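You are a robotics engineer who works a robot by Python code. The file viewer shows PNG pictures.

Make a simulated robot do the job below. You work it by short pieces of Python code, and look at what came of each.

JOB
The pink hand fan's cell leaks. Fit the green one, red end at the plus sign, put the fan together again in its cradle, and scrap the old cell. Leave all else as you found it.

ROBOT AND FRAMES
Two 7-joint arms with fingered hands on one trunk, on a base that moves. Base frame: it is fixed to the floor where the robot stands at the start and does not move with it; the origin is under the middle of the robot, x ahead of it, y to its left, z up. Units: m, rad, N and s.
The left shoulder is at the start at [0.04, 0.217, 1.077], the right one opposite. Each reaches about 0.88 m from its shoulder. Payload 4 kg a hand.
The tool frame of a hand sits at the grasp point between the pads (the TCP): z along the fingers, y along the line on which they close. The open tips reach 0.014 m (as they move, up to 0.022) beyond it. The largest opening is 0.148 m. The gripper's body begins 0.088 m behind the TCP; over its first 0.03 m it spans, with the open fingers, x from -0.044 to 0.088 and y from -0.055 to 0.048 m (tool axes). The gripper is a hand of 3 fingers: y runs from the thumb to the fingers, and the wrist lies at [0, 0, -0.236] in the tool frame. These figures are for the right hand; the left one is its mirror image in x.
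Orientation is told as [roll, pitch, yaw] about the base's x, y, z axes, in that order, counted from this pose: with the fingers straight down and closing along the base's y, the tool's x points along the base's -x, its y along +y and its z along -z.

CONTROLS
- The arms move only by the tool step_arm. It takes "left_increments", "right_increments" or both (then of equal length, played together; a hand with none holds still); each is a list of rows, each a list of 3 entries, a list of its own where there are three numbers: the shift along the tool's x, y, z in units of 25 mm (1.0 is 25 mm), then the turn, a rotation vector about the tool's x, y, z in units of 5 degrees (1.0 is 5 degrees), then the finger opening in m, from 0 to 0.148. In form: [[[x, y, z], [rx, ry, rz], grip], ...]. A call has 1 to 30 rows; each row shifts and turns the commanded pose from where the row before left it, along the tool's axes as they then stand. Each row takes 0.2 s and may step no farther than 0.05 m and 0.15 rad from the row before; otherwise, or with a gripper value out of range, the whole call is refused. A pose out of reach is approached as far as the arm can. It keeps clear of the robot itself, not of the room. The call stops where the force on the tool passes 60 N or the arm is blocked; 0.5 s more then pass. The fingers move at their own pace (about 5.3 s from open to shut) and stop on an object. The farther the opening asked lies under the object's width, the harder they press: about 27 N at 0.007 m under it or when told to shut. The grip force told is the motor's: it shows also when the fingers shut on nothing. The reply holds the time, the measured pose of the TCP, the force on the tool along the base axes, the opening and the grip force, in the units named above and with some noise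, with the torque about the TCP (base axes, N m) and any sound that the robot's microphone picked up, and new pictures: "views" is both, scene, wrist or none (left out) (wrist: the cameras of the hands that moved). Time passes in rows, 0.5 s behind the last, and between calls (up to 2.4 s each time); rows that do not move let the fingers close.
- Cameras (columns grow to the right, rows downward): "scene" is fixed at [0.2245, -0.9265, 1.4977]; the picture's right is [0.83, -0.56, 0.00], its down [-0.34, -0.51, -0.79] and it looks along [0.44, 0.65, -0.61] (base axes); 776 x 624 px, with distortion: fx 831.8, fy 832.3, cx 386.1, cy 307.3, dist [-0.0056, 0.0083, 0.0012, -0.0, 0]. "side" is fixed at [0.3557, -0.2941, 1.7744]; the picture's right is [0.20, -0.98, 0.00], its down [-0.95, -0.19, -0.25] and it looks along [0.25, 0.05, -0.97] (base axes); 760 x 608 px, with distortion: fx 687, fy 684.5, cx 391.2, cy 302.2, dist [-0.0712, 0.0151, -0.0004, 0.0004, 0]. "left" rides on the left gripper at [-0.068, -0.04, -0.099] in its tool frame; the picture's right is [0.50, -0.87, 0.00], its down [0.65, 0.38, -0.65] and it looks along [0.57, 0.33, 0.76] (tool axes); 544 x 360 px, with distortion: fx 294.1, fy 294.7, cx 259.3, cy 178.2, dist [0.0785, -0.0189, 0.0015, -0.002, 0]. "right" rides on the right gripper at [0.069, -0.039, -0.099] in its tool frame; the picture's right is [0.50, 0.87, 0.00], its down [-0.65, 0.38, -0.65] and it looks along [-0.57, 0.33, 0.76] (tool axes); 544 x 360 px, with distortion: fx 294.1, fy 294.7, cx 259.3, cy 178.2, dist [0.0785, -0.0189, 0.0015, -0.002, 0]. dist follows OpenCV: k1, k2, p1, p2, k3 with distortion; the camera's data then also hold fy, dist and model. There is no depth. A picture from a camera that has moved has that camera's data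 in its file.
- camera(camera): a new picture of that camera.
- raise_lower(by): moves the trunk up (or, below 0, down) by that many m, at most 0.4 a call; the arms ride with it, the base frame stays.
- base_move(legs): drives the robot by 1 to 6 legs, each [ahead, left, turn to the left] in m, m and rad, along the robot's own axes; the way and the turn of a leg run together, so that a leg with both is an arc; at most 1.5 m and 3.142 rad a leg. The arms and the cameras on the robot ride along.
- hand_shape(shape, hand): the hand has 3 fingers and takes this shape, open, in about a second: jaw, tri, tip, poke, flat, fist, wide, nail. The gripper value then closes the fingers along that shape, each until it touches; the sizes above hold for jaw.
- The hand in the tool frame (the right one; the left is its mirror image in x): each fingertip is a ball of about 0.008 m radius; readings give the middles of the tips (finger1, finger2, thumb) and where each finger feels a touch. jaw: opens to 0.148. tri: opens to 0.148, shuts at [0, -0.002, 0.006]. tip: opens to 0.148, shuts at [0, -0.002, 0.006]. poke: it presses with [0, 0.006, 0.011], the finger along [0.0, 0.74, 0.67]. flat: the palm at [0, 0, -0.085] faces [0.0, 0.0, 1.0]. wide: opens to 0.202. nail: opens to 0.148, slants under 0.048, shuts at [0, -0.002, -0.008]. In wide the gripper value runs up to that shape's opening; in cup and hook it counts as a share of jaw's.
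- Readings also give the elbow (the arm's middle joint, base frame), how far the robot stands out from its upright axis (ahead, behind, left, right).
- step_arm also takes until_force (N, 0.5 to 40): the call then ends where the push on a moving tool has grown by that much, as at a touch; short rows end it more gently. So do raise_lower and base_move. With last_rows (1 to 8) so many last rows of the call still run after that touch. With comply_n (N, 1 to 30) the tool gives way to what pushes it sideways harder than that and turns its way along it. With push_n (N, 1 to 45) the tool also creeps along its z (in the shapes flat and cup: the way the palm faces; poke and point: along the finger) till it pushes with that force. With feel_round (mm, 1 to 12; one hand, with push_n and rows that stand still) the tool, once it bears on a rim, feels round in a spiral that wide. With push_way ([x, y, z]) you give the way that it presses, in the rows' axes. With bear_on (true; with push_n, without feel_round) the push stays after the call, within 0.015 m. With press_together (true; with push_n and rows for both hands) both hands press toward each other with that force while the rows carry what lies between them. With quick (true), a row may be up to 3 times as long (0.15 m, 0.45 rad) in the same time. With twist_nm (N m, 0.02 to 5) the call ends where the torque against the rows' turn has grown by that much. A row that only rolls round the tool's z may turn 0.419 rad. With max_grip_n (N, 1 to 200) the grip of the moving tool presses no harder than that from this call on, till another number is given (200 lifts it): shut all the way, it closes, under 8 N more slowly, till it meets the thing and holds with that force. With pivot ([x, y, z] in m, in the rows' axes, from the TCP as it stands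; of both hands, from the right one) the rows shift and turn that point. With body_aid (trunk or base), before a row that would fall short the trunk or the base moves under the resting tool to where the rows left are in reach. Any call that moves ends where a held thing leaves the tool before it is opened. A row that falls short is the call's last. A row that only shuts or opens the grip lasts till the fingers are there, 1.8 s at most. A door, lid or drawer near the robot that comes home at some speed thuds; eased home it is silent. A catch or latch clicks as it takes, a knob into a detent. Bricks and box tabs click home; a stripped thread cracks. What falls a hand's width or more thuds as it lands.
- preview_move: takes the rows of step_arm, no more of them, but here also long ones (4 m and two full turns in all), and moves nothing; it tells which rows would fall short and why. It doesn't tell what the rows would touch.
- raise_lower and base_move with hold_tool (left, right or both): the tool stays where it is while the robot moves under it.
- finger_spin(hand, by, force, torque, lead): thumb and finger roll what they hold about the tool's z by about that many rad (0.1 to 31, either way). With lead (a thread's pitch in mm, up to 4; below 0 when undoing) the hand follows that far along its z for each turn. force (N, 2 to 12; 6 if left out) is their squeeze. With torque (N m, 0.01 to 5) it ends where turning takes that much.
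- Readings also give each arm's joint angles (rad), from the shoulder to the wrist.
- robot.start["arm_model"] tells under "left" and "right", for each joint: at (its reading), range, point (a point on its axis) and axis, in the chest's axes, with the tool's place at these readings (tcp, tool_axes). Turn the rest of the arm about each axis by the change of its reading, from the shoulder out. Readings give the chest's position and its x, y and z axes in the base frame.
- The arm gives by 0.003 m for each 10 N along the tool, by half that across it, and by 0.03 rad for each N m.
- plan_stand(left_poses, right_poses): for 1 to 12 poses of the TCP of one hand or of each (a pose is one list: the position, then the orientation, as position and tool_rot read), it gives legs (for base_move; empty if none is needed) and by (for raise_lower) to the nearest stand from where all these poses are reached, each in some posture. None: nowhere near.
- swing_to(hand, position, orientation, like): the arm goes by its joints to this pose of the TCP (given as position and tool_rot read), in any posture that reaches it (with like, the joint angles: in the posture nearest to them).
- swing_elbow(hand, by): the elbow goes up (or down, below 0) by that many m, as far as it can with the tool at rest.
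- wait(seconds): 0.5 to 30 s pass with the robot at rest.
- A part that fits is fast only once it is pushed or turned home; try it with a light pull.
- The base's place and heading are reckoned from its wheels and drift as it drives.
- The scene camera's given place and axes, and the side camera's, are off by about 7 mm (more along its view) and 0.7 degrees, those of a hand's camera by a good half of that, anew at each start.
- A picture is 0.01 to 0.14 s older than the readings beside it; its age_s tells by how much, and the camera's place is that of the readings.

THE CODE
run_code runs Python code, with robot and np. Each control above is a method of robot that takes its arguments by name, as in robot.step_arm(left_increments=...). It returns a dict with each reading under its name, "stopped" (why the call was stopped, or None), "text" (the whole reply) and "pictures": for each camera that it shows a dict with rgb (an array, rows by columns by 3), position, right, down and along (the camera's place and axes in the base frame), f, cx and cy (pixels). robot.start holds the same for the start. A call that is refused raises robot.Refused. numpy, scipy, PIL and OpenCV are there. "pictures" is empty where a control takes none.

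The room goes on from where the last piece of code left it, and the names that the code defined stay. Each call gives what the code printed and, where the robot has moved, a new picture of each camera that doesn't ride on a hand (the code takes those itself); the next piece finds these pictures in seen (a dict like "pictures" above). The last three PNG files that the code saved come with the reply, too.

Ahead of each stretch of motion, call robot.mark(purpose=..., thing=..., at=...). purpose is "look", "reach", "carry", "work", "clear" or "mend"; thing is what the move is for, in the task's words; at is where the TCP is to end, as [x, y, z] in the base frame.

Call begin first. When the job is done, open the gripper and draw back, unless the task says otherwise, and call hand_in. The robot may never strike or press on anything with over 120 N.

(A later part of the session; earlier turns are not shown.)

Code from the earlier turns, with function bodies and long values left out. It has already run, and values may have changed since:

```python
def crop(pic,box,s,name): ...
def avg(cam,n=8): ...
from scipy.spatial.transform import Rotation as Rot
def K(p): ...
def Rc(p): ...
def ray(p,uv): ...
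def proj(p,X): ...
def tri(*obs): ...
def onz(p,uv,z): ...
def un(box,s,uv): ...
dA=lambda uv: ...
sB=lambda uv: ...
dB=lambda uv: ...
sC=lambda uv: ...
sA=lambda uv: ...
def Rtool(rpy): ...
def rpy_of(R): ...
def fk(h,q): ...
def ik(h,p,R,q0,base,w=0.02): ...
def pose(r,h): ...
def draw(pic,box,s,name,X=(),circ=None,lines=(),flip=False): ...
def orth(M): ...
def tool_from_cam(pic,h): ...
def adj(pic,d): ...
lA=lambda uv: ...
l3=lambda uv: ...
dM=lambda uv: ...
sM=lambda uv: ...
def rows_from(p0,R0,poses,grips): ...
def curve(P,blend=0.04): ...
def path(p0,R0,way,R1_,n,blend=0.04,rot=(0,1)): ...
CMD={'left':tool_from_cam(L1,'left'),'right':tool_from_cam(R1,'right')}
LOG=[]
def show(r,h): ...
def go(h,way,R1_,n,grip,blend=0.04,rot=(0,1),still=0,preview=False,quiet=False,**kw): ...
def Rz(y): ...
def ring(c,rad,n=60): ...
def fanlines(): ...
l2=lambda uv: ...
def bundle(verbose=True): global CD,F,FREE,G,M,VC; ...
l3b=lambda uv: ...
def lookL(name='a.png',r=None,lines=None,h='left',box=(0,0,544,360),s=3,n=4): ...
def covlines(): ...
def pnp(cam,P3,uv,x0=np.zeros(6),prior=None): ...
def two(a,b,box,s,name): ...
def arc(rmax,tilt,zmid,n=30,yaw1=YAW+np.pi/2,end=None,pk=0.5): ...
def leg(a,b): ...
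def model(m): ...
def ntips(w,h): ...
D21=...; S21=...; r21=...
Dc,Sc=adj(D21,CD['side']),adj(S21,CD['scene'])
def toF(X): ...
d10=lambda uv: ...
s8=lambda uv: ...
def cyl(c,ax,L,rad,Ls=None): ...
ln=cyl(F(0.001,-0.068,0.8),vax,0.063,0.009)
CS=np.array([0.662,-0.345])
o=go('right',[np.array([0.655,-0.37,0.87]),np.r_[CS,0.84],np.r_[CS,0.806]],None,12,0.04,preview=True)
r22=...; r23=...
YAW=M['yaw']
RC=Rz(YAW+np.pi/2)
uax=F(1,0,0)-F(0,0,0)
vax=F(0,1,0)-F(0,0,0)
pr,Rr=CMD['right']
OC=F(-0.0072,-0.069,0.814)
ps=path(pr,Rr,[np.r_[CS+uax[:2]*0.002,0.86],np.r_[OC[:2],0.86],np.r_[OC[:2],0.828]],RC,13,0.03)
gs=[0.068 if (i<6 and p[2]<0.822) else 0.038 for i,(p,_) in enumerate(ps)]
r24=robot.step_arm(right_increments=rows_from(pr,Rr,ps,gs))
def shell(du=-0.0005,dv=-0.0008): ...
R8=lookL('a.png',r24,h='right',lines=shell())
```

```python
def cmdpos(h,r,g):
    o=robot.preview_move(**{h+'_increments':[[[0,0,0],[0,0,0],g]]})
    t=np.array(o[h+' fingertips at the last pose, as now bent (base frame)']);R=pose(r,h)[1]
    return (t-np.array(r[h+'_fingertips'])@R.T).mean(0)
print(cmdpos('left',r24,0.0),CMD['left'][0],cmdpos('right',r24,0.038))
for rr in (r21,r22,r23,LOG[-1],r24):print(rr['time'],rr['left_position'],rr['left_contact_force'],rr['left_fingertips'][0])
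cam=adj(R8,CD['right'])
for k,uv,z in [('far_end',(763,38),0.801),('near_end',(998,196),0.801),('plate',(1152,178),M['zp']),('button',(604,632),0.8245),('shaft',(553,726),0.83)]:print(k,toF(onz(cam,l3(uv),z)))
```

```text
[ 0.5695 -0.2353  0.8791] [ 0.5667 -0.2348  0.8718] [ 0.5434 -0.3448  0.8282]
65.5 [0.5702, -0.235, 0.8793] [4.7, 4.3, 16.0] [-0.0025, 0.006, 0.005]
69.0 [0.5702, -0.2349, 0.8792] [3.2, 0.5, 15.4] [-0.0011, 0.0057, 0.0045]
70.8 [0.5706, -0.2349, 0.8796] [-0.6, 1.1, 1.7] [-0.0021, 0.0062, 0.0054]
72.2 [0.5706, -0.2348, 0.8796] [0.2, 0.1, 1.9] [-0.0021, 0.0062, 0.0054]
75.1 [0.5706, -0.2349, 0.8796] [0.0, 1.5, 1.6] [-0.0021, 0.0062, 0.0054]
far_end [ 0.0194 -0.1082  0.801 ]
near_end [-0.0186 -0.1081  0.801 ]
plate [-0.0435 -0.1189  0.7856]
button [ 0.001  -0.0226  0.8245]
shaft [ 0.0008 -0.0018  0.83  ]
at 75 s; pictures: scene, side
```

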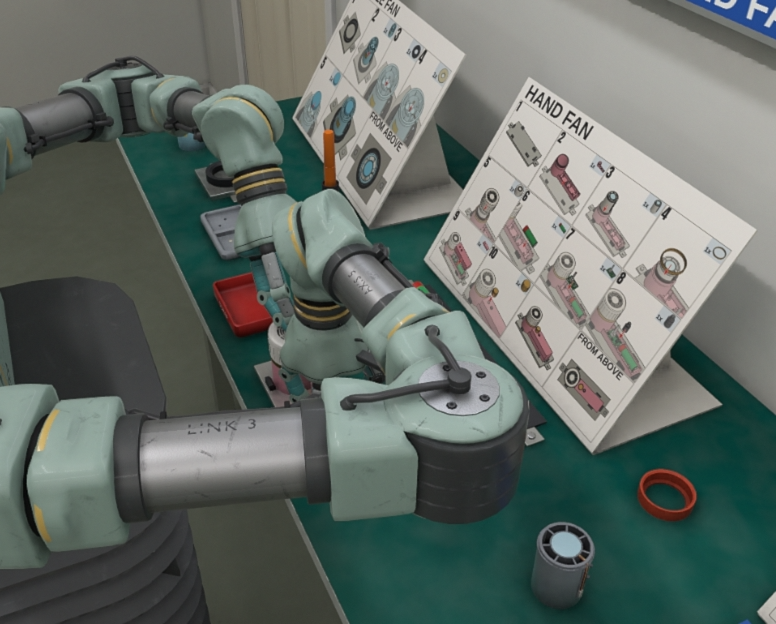

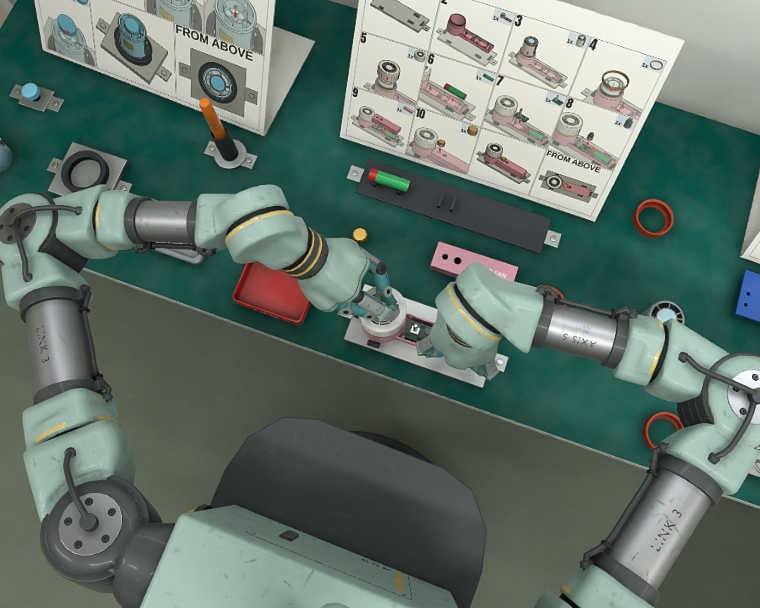

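```python
CMD['left']=(np.array([0.5698,-0.2351,0.8791]),pose(r24,'left')[1])
pl,Rl=CMD['left'];pr,Rr=CMD['right']
psl=path(pl,Rl,[pl-[0,0,0.007]],Rl,6)
psr=[(np.r_[pr[:2],z],Rr) for z in (0.825,0.8205,0.817,0.8148,0.8132,0.812)]
robot.mark(purpose="reach",thing="old cell",at=list(map(float,psr[-1][0])))
r25=robot.step_arm(left_increments=rows_from(pl,Rl,psl,[0.0]*6),right_increments=rows_from(pr,Rr,psr,[0.034]*6))
CMD['left']=psl[-1];CMD['right']=psr[-1];print(r25['text'])
R9=lookL('a.png',r25,h='right',lines=shell())
```

```text
time: 76.9
left_position: [0.5698, -0.2354, 0.8794]
left_tool_rot: [-0.024, 0.682, 1.407]
left_contact_force: [-0.1, 1.1, 16.8]
left_moment: [-0.06, -0.02, 0.01]
left_grip_width: 0.0001
left_grasp_force: 21.9
left_shape: jaw
left_fingertips: [[-0.0005, 0.006, 0.0053], [0.0082, 0.0027, 0.0059], [-0.0003, -0.0031, 0.0052]]
left_joint angles: [1.274, 0.829, -1.23, 2.19, -1.894, 1.312, 0.951]
left_elbow: [0.5349, 0.1788, 1.0107]
right_position: [0.5433, -0.3443, 0.8159]
right_tool_rot: [0.002, 0.002, 1.424]
right_contact_force: [-1.5, -1.7, 11.1]
right_moment: [-0.08, 0.14, 0.04]
right_grip_width: 0.0353
right_grasp_force: 0.2
right_shape: jaw
right_fingertips: [[0.0222, 0.0122, 0.0046], [-0.0196, 0.0119, 0.0053], [0.0006, -0.0256, 0.0061]]
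right_touch: [[0.0199, 0.0122, 0.014], [-0.02, 0.0123, 0.0141], -]
right_joint angles: [1.548, 0.391, -1.623, 2.037, -2.203, 1.85, 1.035]
right_elbow: [0.4864, -0.6174, 1.0684]
left joints allow a turn about the tool's z of: [4.014, -2.793]
right joints allow a turn about the tool's z of: [2.443, -4.189]
trunk travel left (down, up): [-0.247, 0.259]
robot x, y, heading: [0.1584, -0.226, -0.175]
stands out: [0.467, 0.276, 0.539, 0.385]
chest position: [0.161, -0.227, 1.0763]
chest axes: [[0.9849, -0.1732, -0.002], [0.1732, 0.9849, -0.0004], [0.0021, 0.0, 1.0]]
tool by cam [ 0.5445 -0.3443  0.8166] [0.0022 0.0026 1.4267]
at 77 s; pictures: scene, side, a.png
```

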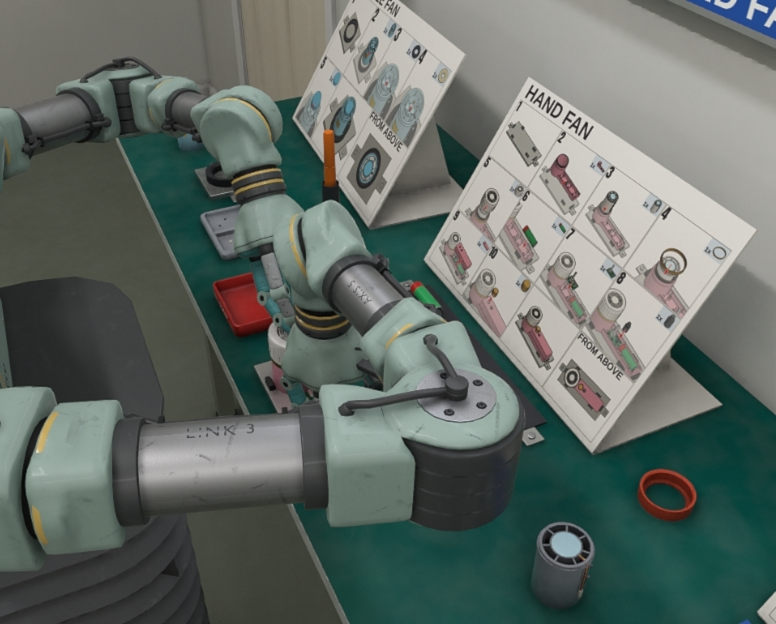

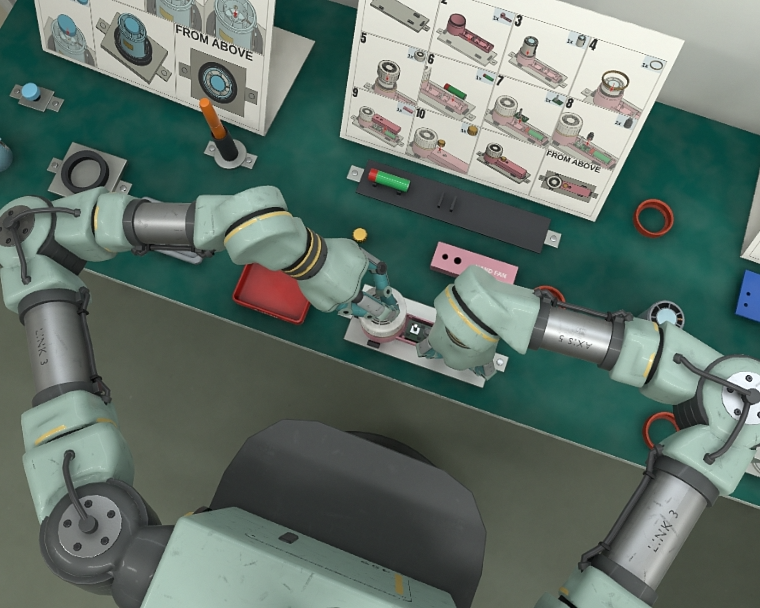

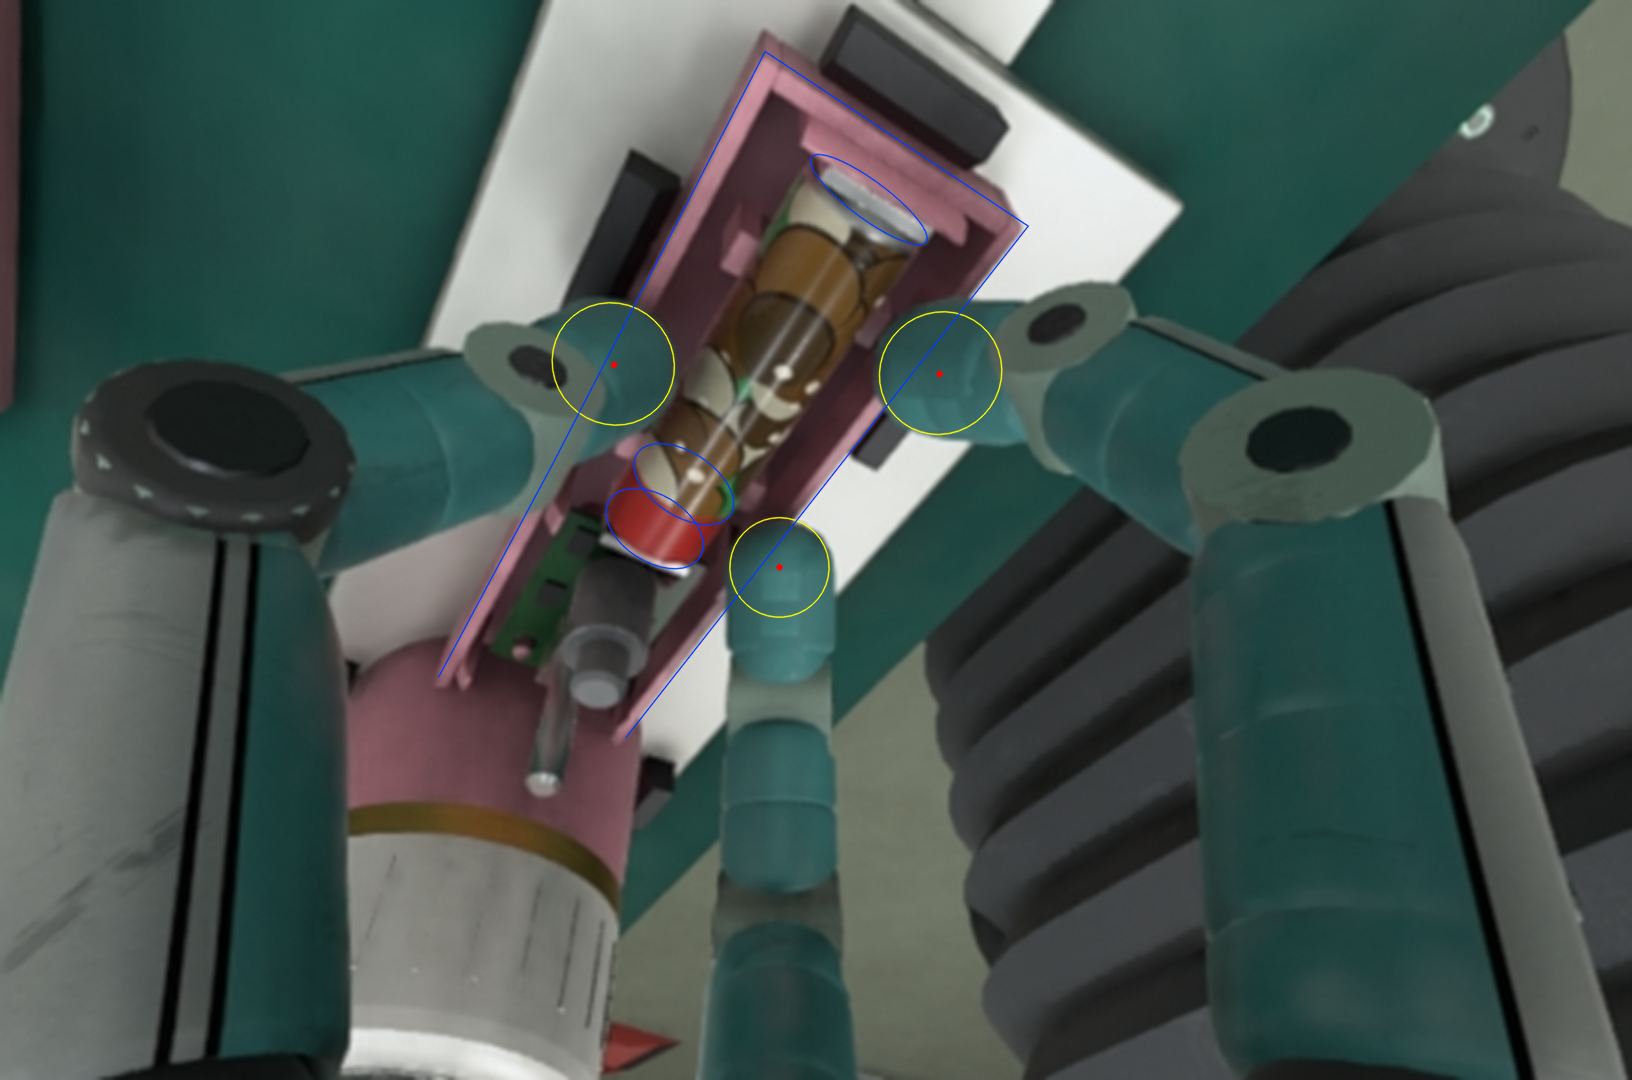

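```python
pr,Rr=CMD['right']
ps=[(pr+[0,0,0.0008],Rr)]*5
r26=robot.step_arm(right_increments=rows_from(pr,Rr,ps,[0.0]*5),max_grip_n=20);CMD['right']=ps[-1];show(r26,'right');print(r26['left_contact_force'])
R10=lookL('a.png',r26,h='right',lines=shell())
```

```text
time: 80.0
right_position: [0.5415, -0.3459, 0.8152]
right_tool_rot: [0.003, 0.005, 1.418]
right_contact_force: [-4.4, -4.8, 8.5]
right_mean force: [-4.7, -5.34, 8.13]
right_moment: [-0.11, 0.03, -0.08]
right_grip_width: 0.0177
right_grasp_force: 20.0
right_shape: jaw
right_fingertips: [[0.0071, 0.0039, 0.0058], [-0.0028, 0.0037, 0.0026], [0.0001, -0.0169, 0.0022]]
right_touch: [[0.005, 0.0032, 0.0094], -, [-0.0003, -0.0155, 0.0081]]
right_joint angles: [1.548, 0.394, -1.625, 2.044, -2.204, 1.852, 1.042]
right_elbow: [0.4847, -0.6196, 1.0651]
right joints allow a turn about the tool's z of: [2.443, -4.189]
robot x, y, heading: [0.1584, -0.226, -0.175]
chest position: [0.1608, -0.2274, 1.0762]
stopped: None | cmd [ 0.5434 -0.3457  0.8128] [0.     0.     1.4221]
[0.4, 2.1, 16.2]
tool by cam [ 0.5417 -0.3469  0.8159] [0.0008 0.0053 1.4223]
at 80 s; pictures: scene, side, a.png
```

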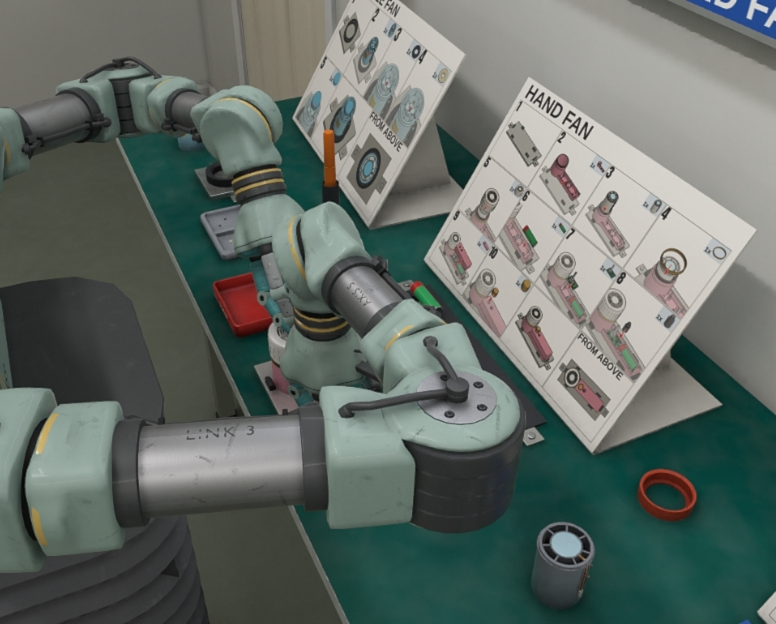

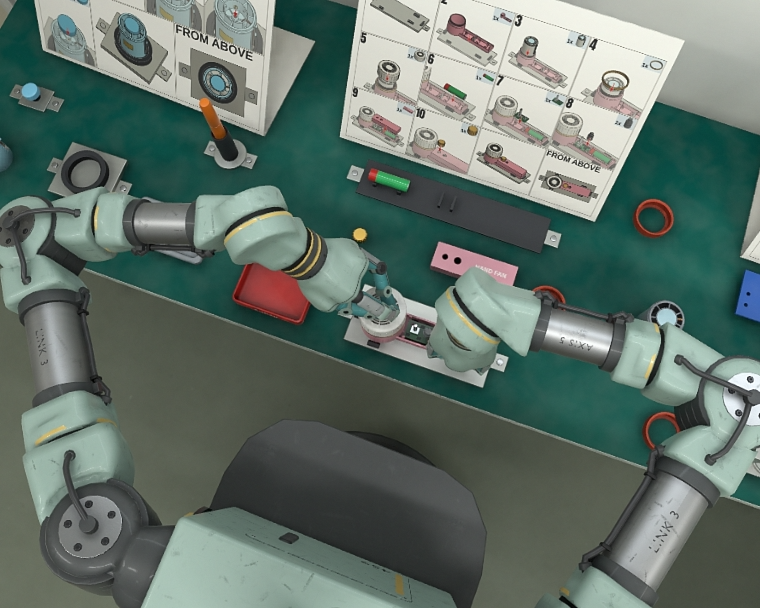

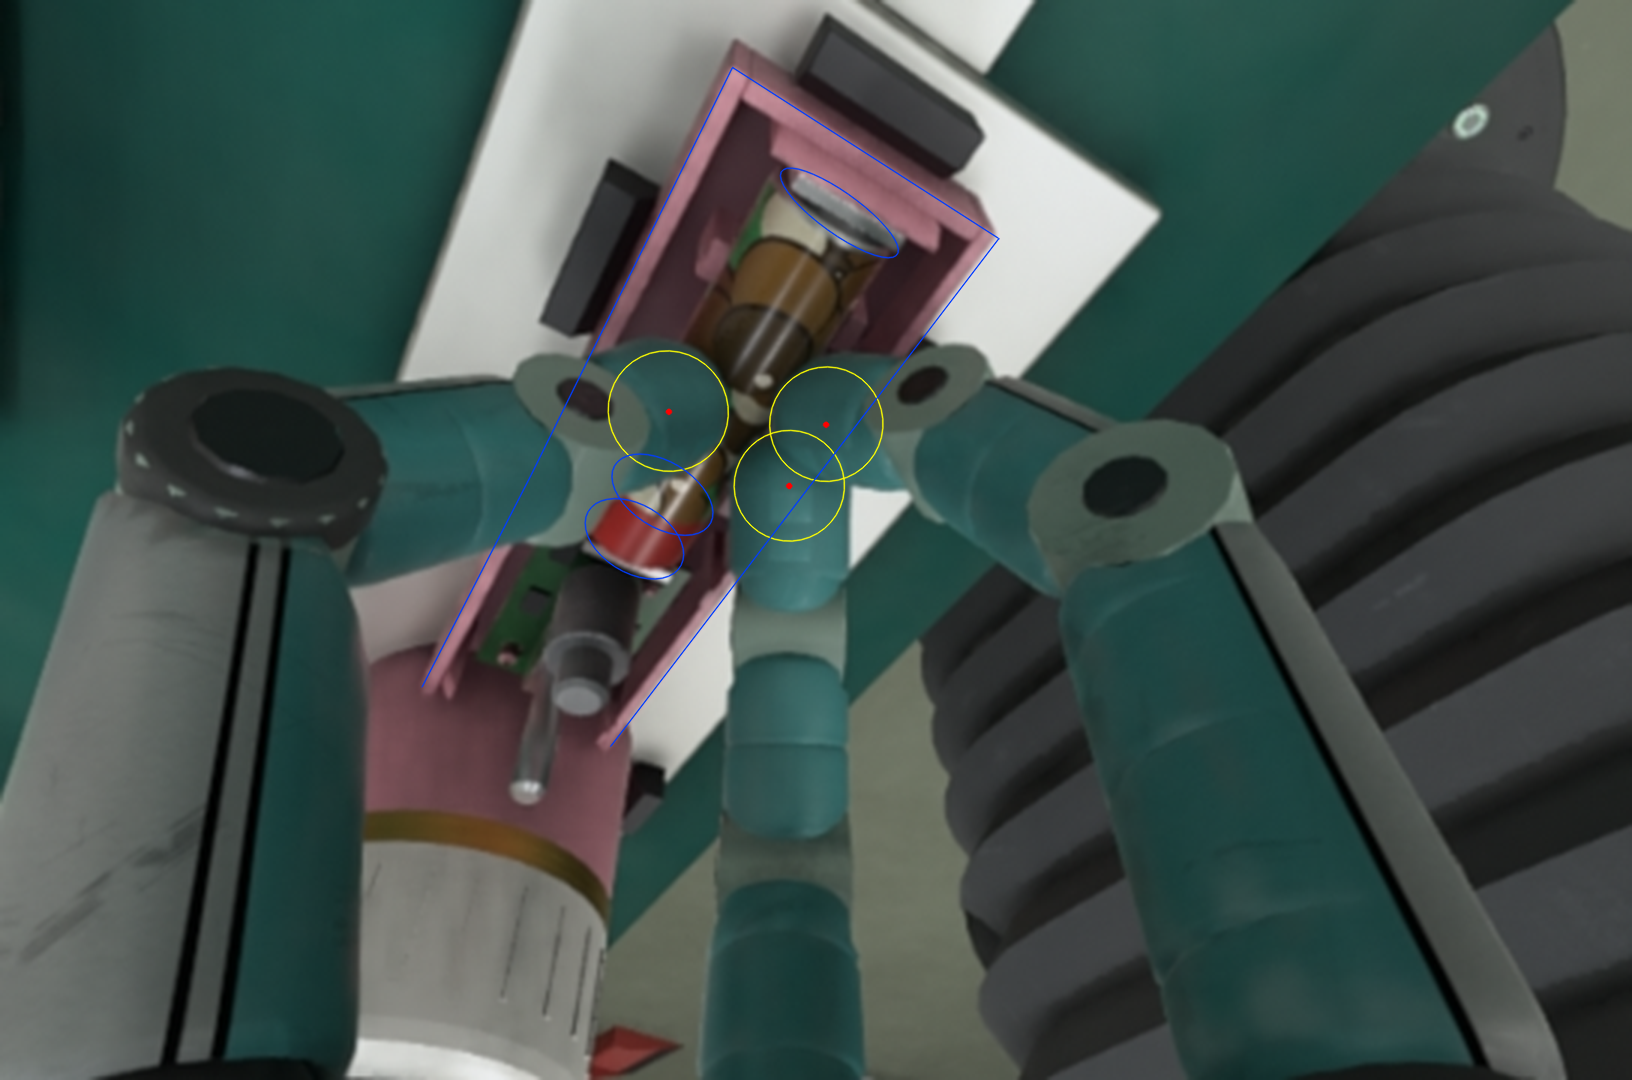

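```python
pr,Rr=CMD['right']
RT=Rot.from_rotvec(vax*np.radians(5)).as_matrix()@RC
pg=F(-0.0072,-0.069,0.8122)
robot.mark(purpose="mend",thing="old cell",at=list(map(float,pg)))
ps=path(pr,Rr,[pg+[0,0,0.002]],RT,3)+[(pg+[0,0,0.001],RT),(pg,RT)]
r27=robot.step_arm(right_increments=rows_from(pr,Rr,ps,[0.03]*5));CMD['right']=ps[-1];show(r27,'right')
R11=lookL('a.png',r27,h='right',lines=shell())
```

```text
time: 82.9
right_position: [0.5453, -0.3468, 0.814]
right_tool_rot: [0.08, -0.003, 1.418]
right_contact_force: [2.8, -1.0, 3.4]
right_moment: [0.0, -0.11, 0.01]
right_grip_width: 0.0315
right_grasp_force: 0.1
right_shape: jaw
right_fingertips: [[0.016, 0.0092, 0.0028], [-0.0186, 0.0101, 0.0026], [-0.0005, -0.0181, 0.004]]
right_touch: [-, -, [0.0003, -0.0161, 0.0076]]
right_joint angles: [1.536, 0.393, -1.614, 1.972, -2.133, 1.855, 0.969]
right_elbow: [0.484, -0.6201, 1.0639]
right joints allow a turn about the tool's z of: [2.618, -4.014]
robot x, y, heading: [0.1585, -0.2259, -0.175]
chest position: [0.1634, -0.2273, 1.0766]
stopped: None | cmd [ 0.5434 -0.3457  0.8122] [0.0873 0.     1.4221]
tool by cam [ 0.5466 -0.3458  0.8137] [ 0.0816 -0.0023  1.4184]
at 83 s; pictures: scene, side, a.png
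```

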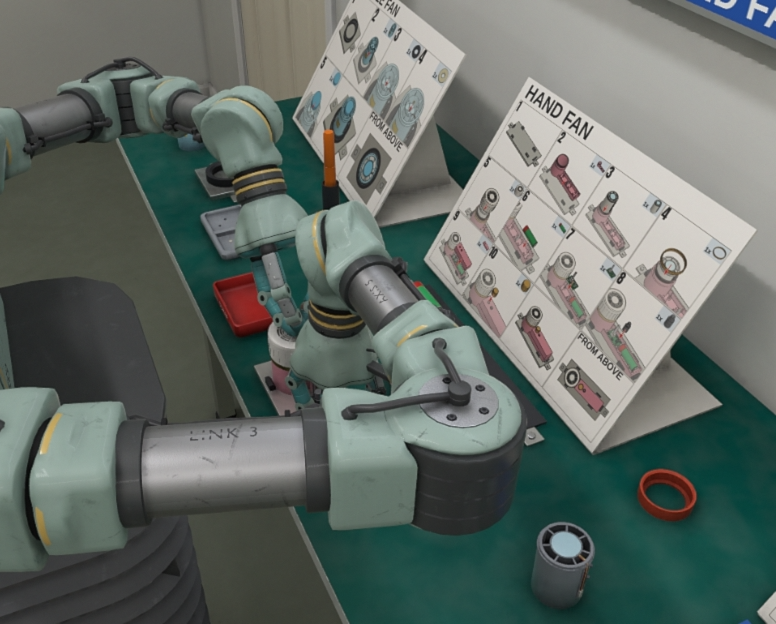

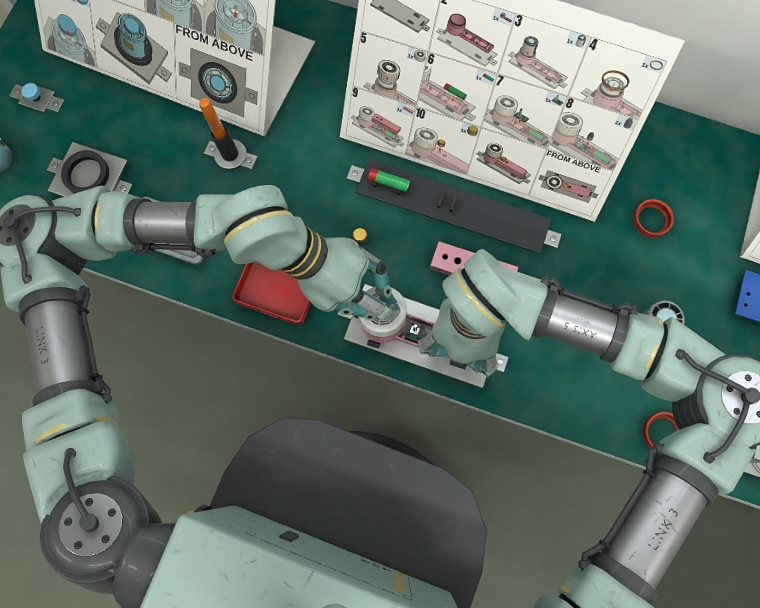

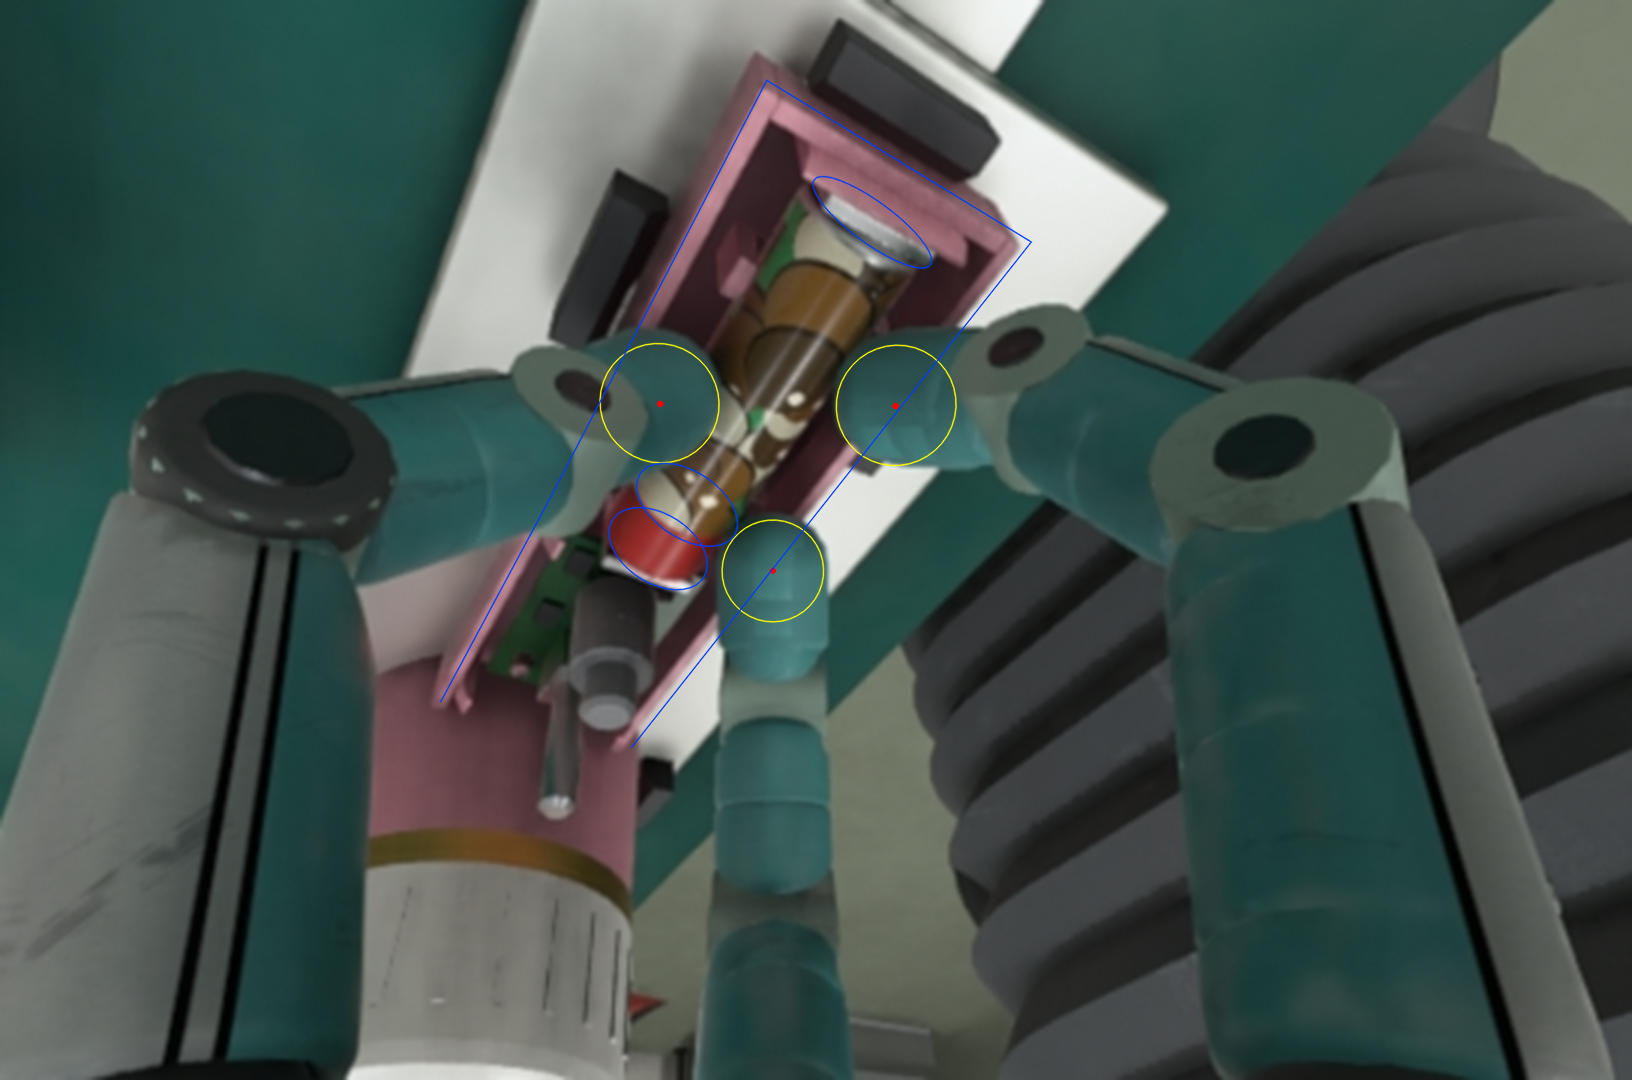

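```python
def tipsF(r,h,ax=(0.0003,0.8015)):
    p,R=pose(r,h)
    for t in p+np.array(r[h+'_fingertips'])@R.T:
        f=toF(t);du,dz=f[0]-ax[0],f[2]-ax[1];print('tip u,v,dz mm',np.round(1000*np.array([du,f[1],dz]),1),'angle',round(np.degrees(np.arctan2(dz,abs(du)))),'dist',round(1000*np.hypot(du,dz),1))
pr,Rr=CMD['right']
RT=Rot.from_rotvec(vax*np.radians(3.5)).as_matrix()@RC
pg=F(-0.0076,-0.069,0.8118)
ps=path(pr,Rr,[pg],RT,3)
r28=robot.step_arm(right_increments=rows_from(pr,Rr,ps,[0.035]*3));CMD['right']=ps[-1];show(r28,'right');tipsF(r28,'right')
r29=go('right',[],None,0,0.0,still=2,max_grip_n=10);tipsF(r29,'right')
R12=lookL('a.png',r29,h='right',lines=shell())
```

```text
time: 84.6
right_position: [0.5441, -0.3453, 0.8134]
right_tool_rot: [0.056, -0.003, 1.419]
right_contact_force: [0.7, 0.0, 4.7]
right_moment: [-0.02, -0.05, 0.02]
right_grip_width: 0.0322
right_grasp_force: 4.6
right_shape: jaw
right_fingertips: [[0.0144, 0.0093, 0.0014], [-0.0142, 0.0092, 0.0033], [0.0005, -0.02, 0.0042]]
right_touch: [-, [-0.0156, 0.005, 0.012], [0.0, -0.0165, 0.0069]]
right_joint angles: [1.536, 0.394, -1.616, 1.997, -2.157, 1.848, 0.997]
right_elbow: [0.4825, -0.6186, 1.0633]
right joints allow a turn about the tool's z of: [2.443, -4.189]
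robot x, y, heading: [0.1585, -0.226, -0.175]
chest position: [0.1629, -0.2274, 1.0766]
stopped: None | cmd [ 0.543  -0.3456  0.8118] [0.0611 0.     1.4221]
tip u,v,dz mm [-16.3 -82.9  11. ] angle 34 dist 19.7
tip u,v,dz mm [-16.2 -54.3   9.2] angle 29 dist 18.6
tip u,v,dz mm [ 12.8 -69.1   6.6] angle 27 dist 14.4
time: 85.6
right_position: [0.5446, -0.3454, 0.813]
right_tool_rot: [0.053, -0.006, 1.417]
right_contact_force: [2.2, -0.7, 5.0]
right_mean force: [2.15, -1.17, 4.67]
right_moment: [-0.03, -0.12, 0.04]
right_grip_width: 0.0309
right_grasp_force: 4.8
right_shape: jaw
right_fingertips: [[0.0134, 0.0079, 0.0039], [-0.0144, 0.0082, 0.0015], [-0.0001, -0.019, 0.0037]]
right_touch: [-, [-0.0147, 0.0028, 0.0107], [-0.0007, -0.0178, 0.0084]]
right_joint angles: [1.536, 0.394, -1.616, 2.0, -2.161, 1.847, 1.0]
right_elbow: [0.4824, -0.6186, 1.064]
right joints allow a turn about the tool's z of: [2.443, -4.189]
robot x, y, heading: [0.1585, -0.226, -0.175]
chest position: [0.1633, -0.2275, 1.0766]
stopped: None | cmd [ 0.543  -0.3456  0.8118] [0.0611 0.     1.4221]
tip u,v,dz mm [-14.6 -81.9   7.9] angle 29 dist 16.6
tip u,v,dz mm [-14.6 -54.1  10.5] angle 36 dist 18.0
tip u,v,dz mm [ 12.4 -68.5   6.8] angle 29 dist 14.1
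tool by cam [ 0.546  -0.3451  0.8133] [ 0.0523 -0.0044  1.4176]
at 86 s; pictures: scene, side, a.png
```

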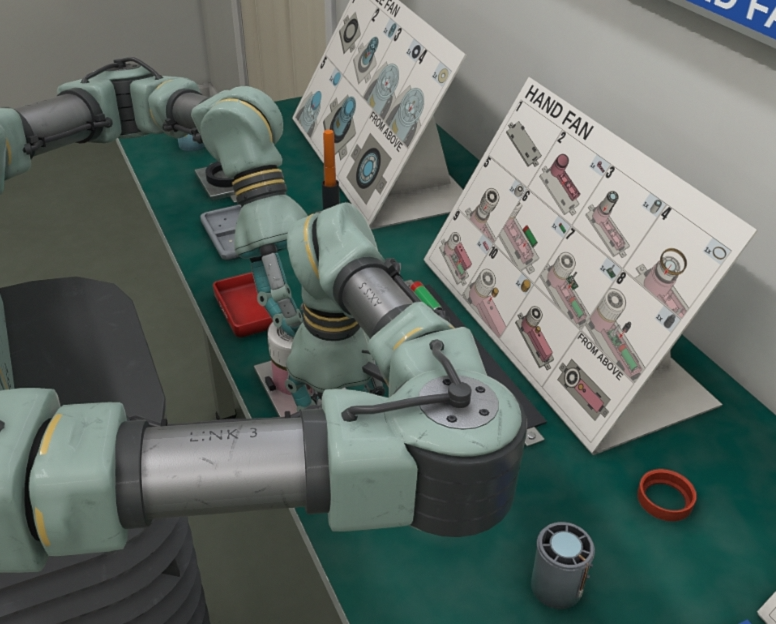

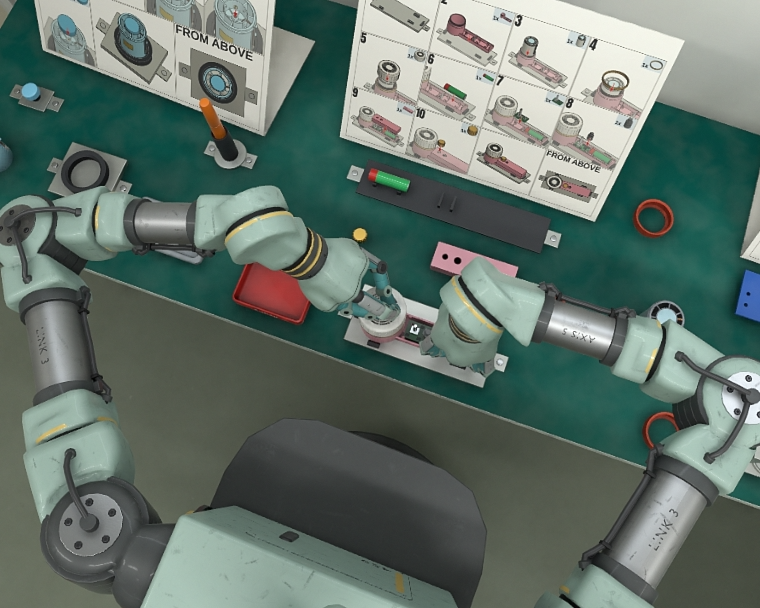

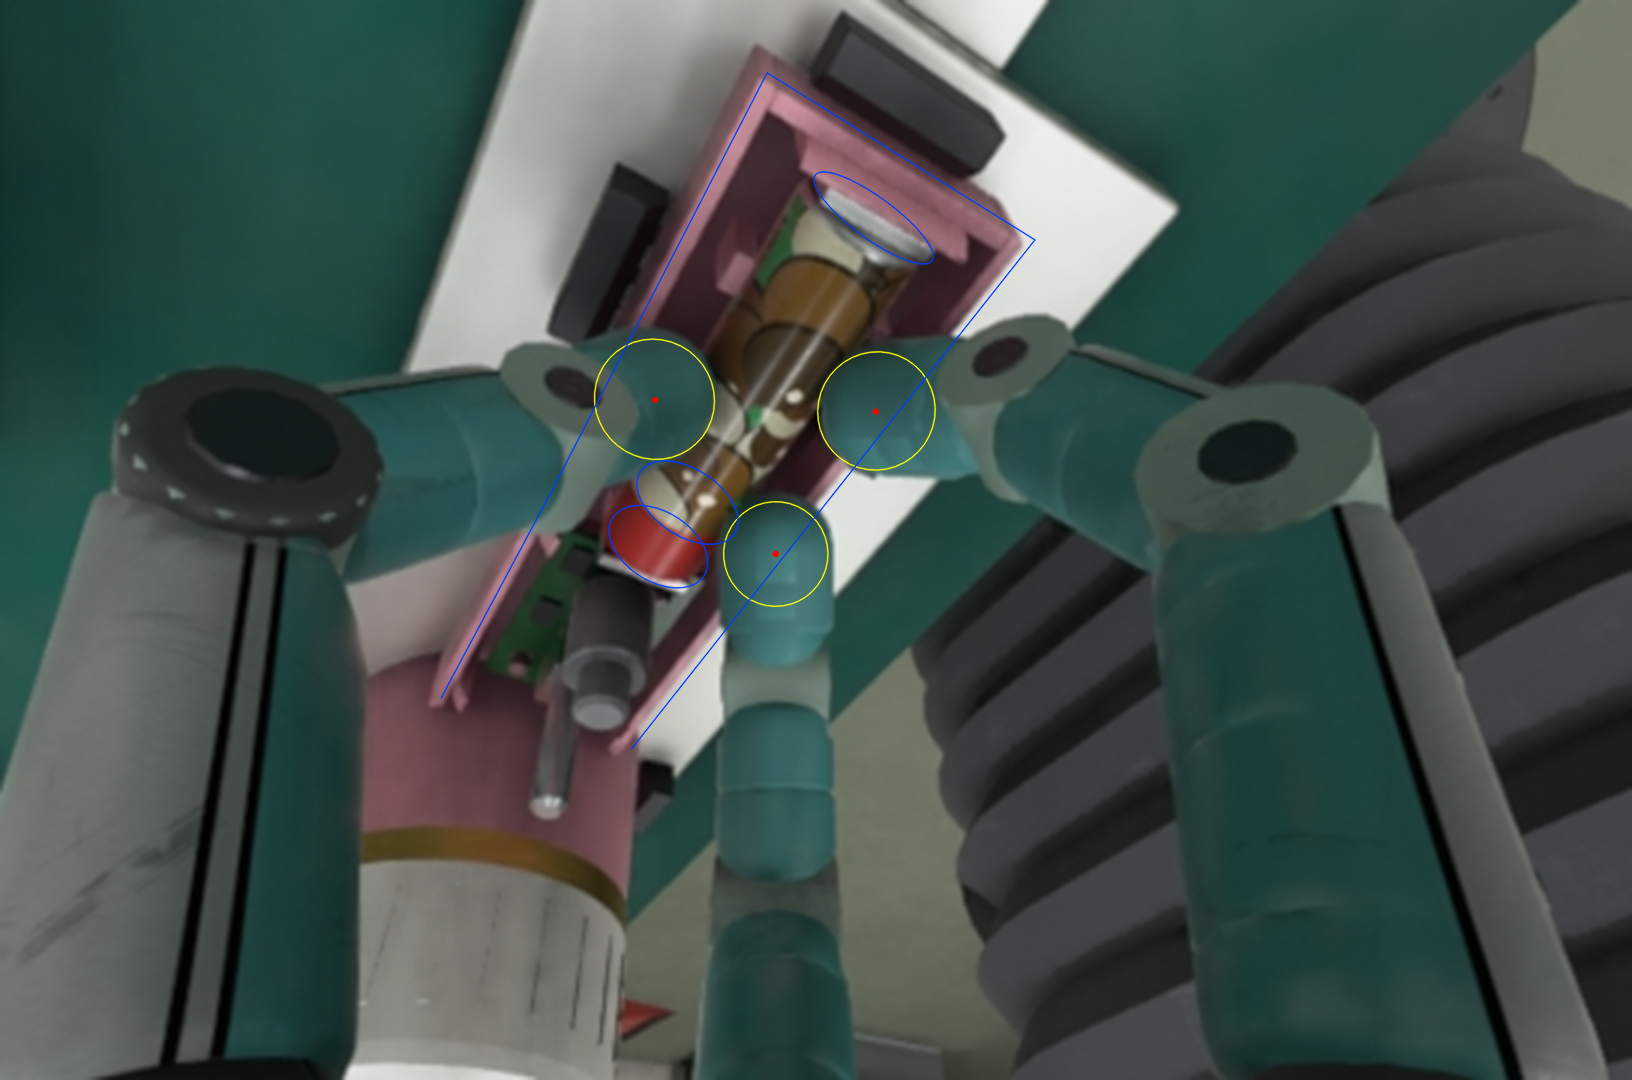

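```python
r30=go('right',[],None,0,0.0,still=3);tipsF(r30,'right')
R13=lookL('a.png',r30,h='right',lines=shell(),box=(140,0,400,280),s=5)
```

```text
time: 86.8
right_position: [0.5446, -0.3454, 0.813]
right_tool_rot: [0.053, -0.006, 1.417]
right_contact_force: [2.5, -0.5, 5.1]
right_mean force: [2.14, -1.0, 5.01]
right_moment: [-0.02, -0.11, 0.04]
right_grip_width: 0.0309
right_grasp_force: 4.9
right_shape: jaw
right_fingertips: [[0.0134, 0.0079, 0.0039], [-0.0149, 0.0078, 0.0028], [-0.0001, -0.019, 0.0037]]
right_touch: [-, [-0.0143, 0.0035, 0.0114], [0.0007, -0.0184, 0.0089]]
right_joint angles: [1.536, 0.394, -1.616, 2.0, -2.161, 1.847, 1.0]
right_elbow: [0.4824, -0.6186, 1.064]
right joints allow a turn about the tool's z of: [2.443, -4.189]
robot x, y, heading: [0.1584, -0.226, -0.175]
chest position: [0.1633, -0.2277, 1.0766]
stopped: None | cmd [ 0.543  -0.3456  0.8118] [0.0611 0.     1.4221]
tip u,v,dz mm [-14.6 -81.9   7.9] angle 29 dist 16.6
tip u,v,dz mm [-14.3 -53.6   9.2] angle 33 dist 17.0
tip u,v,dz mm [ 12.4 -68.5   6.8] angle 29 dist 14.1
tool by cam [ 0.546  -0.3452  0.8133] [ 0.0523 -0.0048  1.4177]
at 87 s; pictures: scene, side, a.png
```

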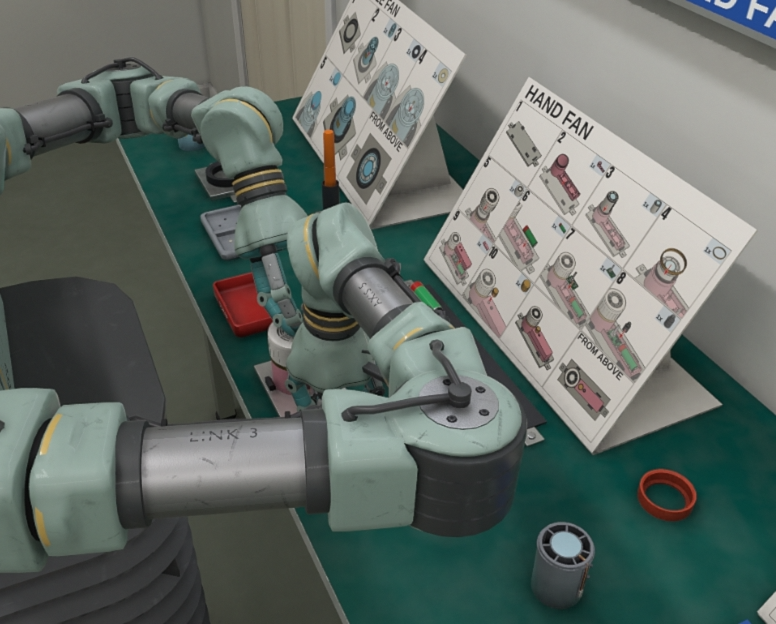

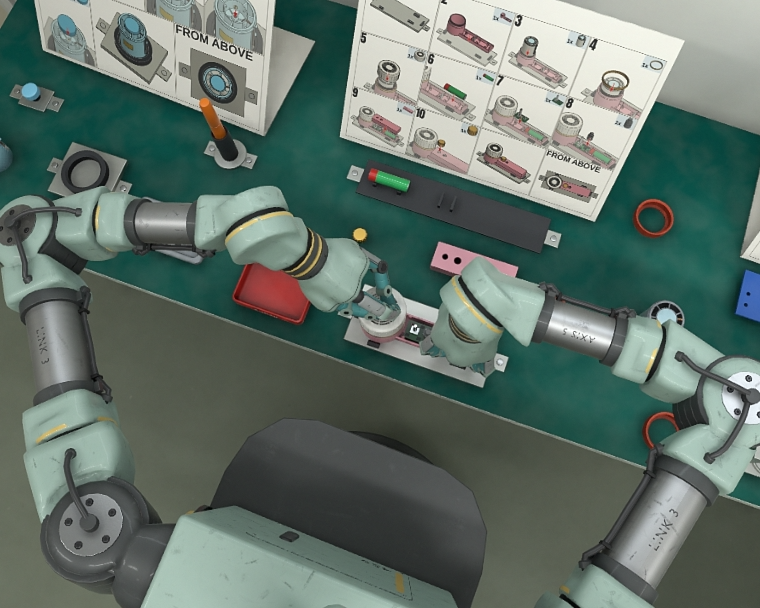

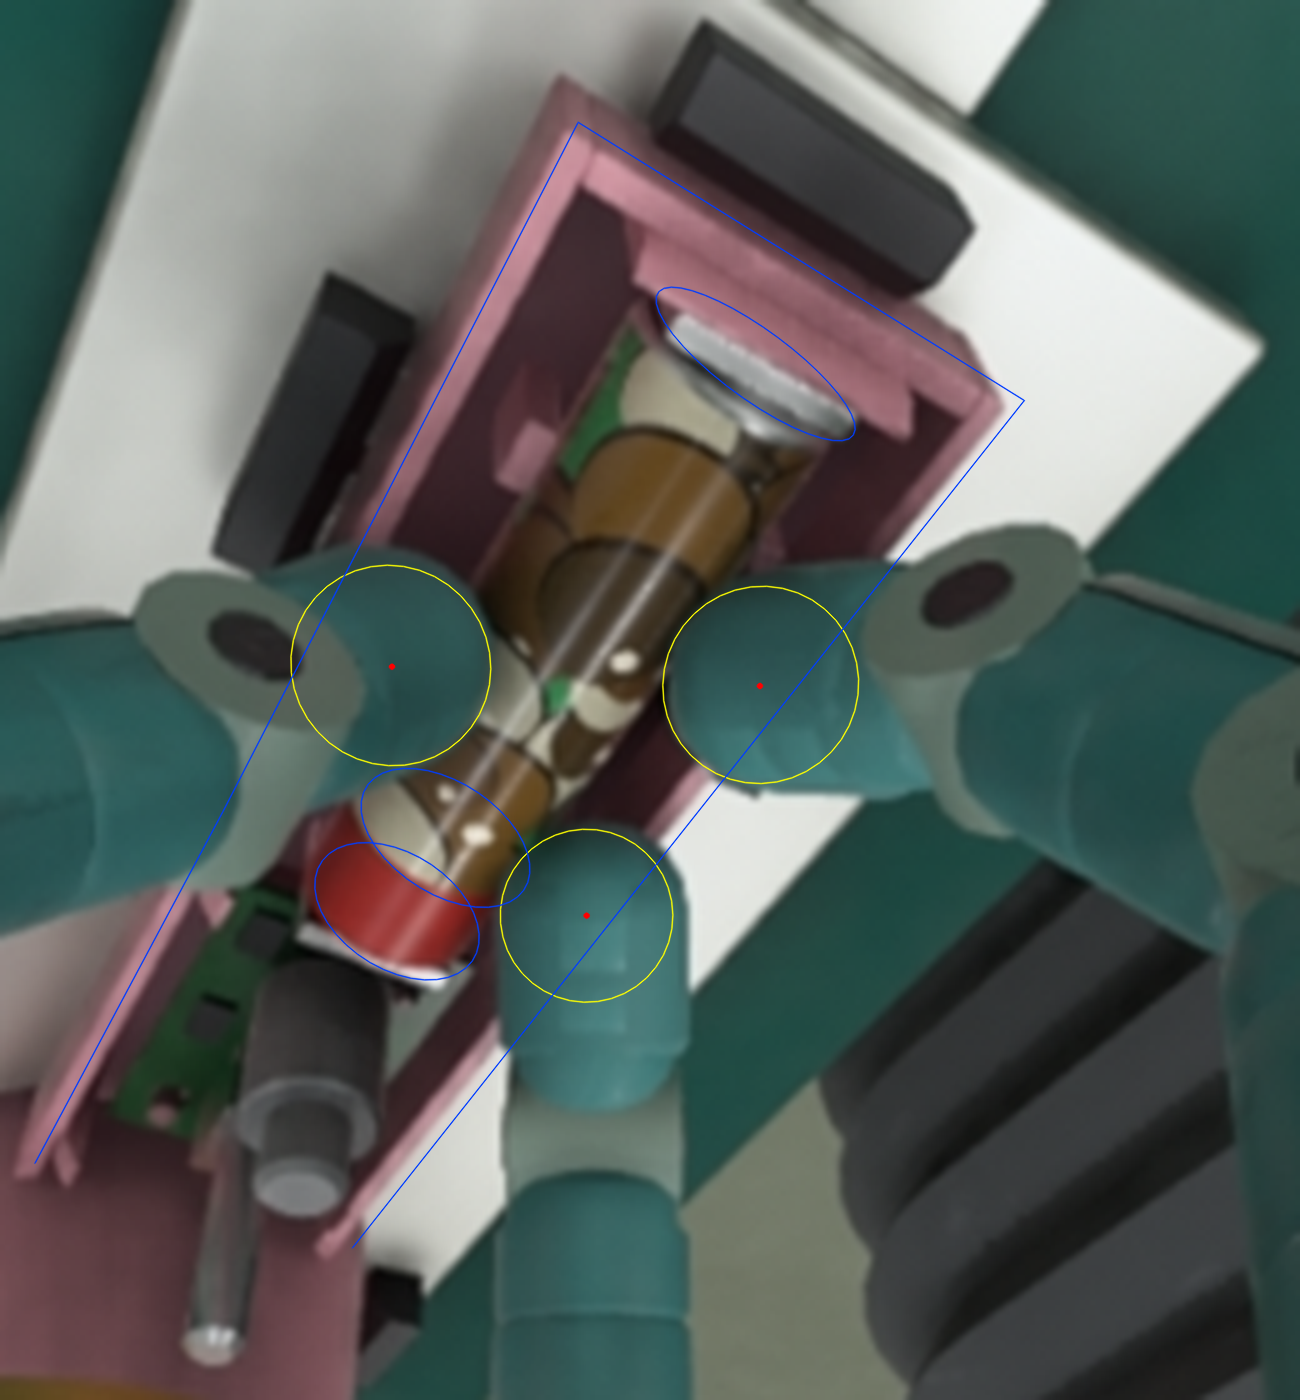

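```python
pr,Rr=CMD['right']
robot.mark(purpose="work",thing="old cell",at=list(map(float,pr+[0,0,0.01])))
r31=go('right',[pr+[0,0,0.010]+uax*0.001],None,6,0.0);tipsF(r31,'right');print(r31['left_contact_force'])
R14=lookL('a.png',r31,h='right',lines=shell(),box=(140,0,400,280),s=5)
```

```text
time: 88.3
right_position: [0.5447, -0.3448, 0.8159]
right_tool_rot: [0.058, -0.004, 1.416]
right_contact_force: [3.0, -1.6, 0.4]
right_moment: [-0.02, -0.06, 0.01]
right_grip_width: 0.0226
right_grasp_force: 4.7
right_shape: jaw
right_fingertips: [[0.012, 0.0077, 0.0037], [-0.0121, 0.0067, 0.0046], [-0.0001, -0.0174, 0.005]]
right_touch: [[0.0123, 0.0018, 0.0131], [-0.0126, 0.0023, 0.0133], [-0.0001, -0.0134, 0.0088]]
right_joint angles: [1.543, 0.398, -1.613, 2.002, -2.15, 1.854, 0.997]
right_elbow: [0.4876, -0.6211, 1.0618]
right joints allow a turn about the tool's z of: [2.443, -4.189]
robot x, y, heading: [0.1585, -0.226, -0.175]
chest position: [0.1653, -0.227, 1.0754]
stopped in row 3 (right hand): the held thing left the tool; the commanded pose is now the measured one
stopped: stopped in row 3 (right hand): the held thing left the tool; the commanded pose is now the measured one | cmd [ 0.5447 -0.3448  0.8159] [ 0.058 -0.004  1.416]
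tip u,v,dz mm [-14.4 -79.9  11.1] angle 38 dist 18.2
tip u,v,dz mm [-13.3 -55.8  10.2] angle 38 dist 16.8
tip u,v,dz mm [ 10.7 -67.9   8.4] angle 38 dist 13.6
[-0.2, -0.3, 0.4]
tool by cam [ 0.5439 -0.3464  0.8174] [ 0.0572 -0.0027  1.4196]
at 88 s; pictures: scene, side, a.png
```

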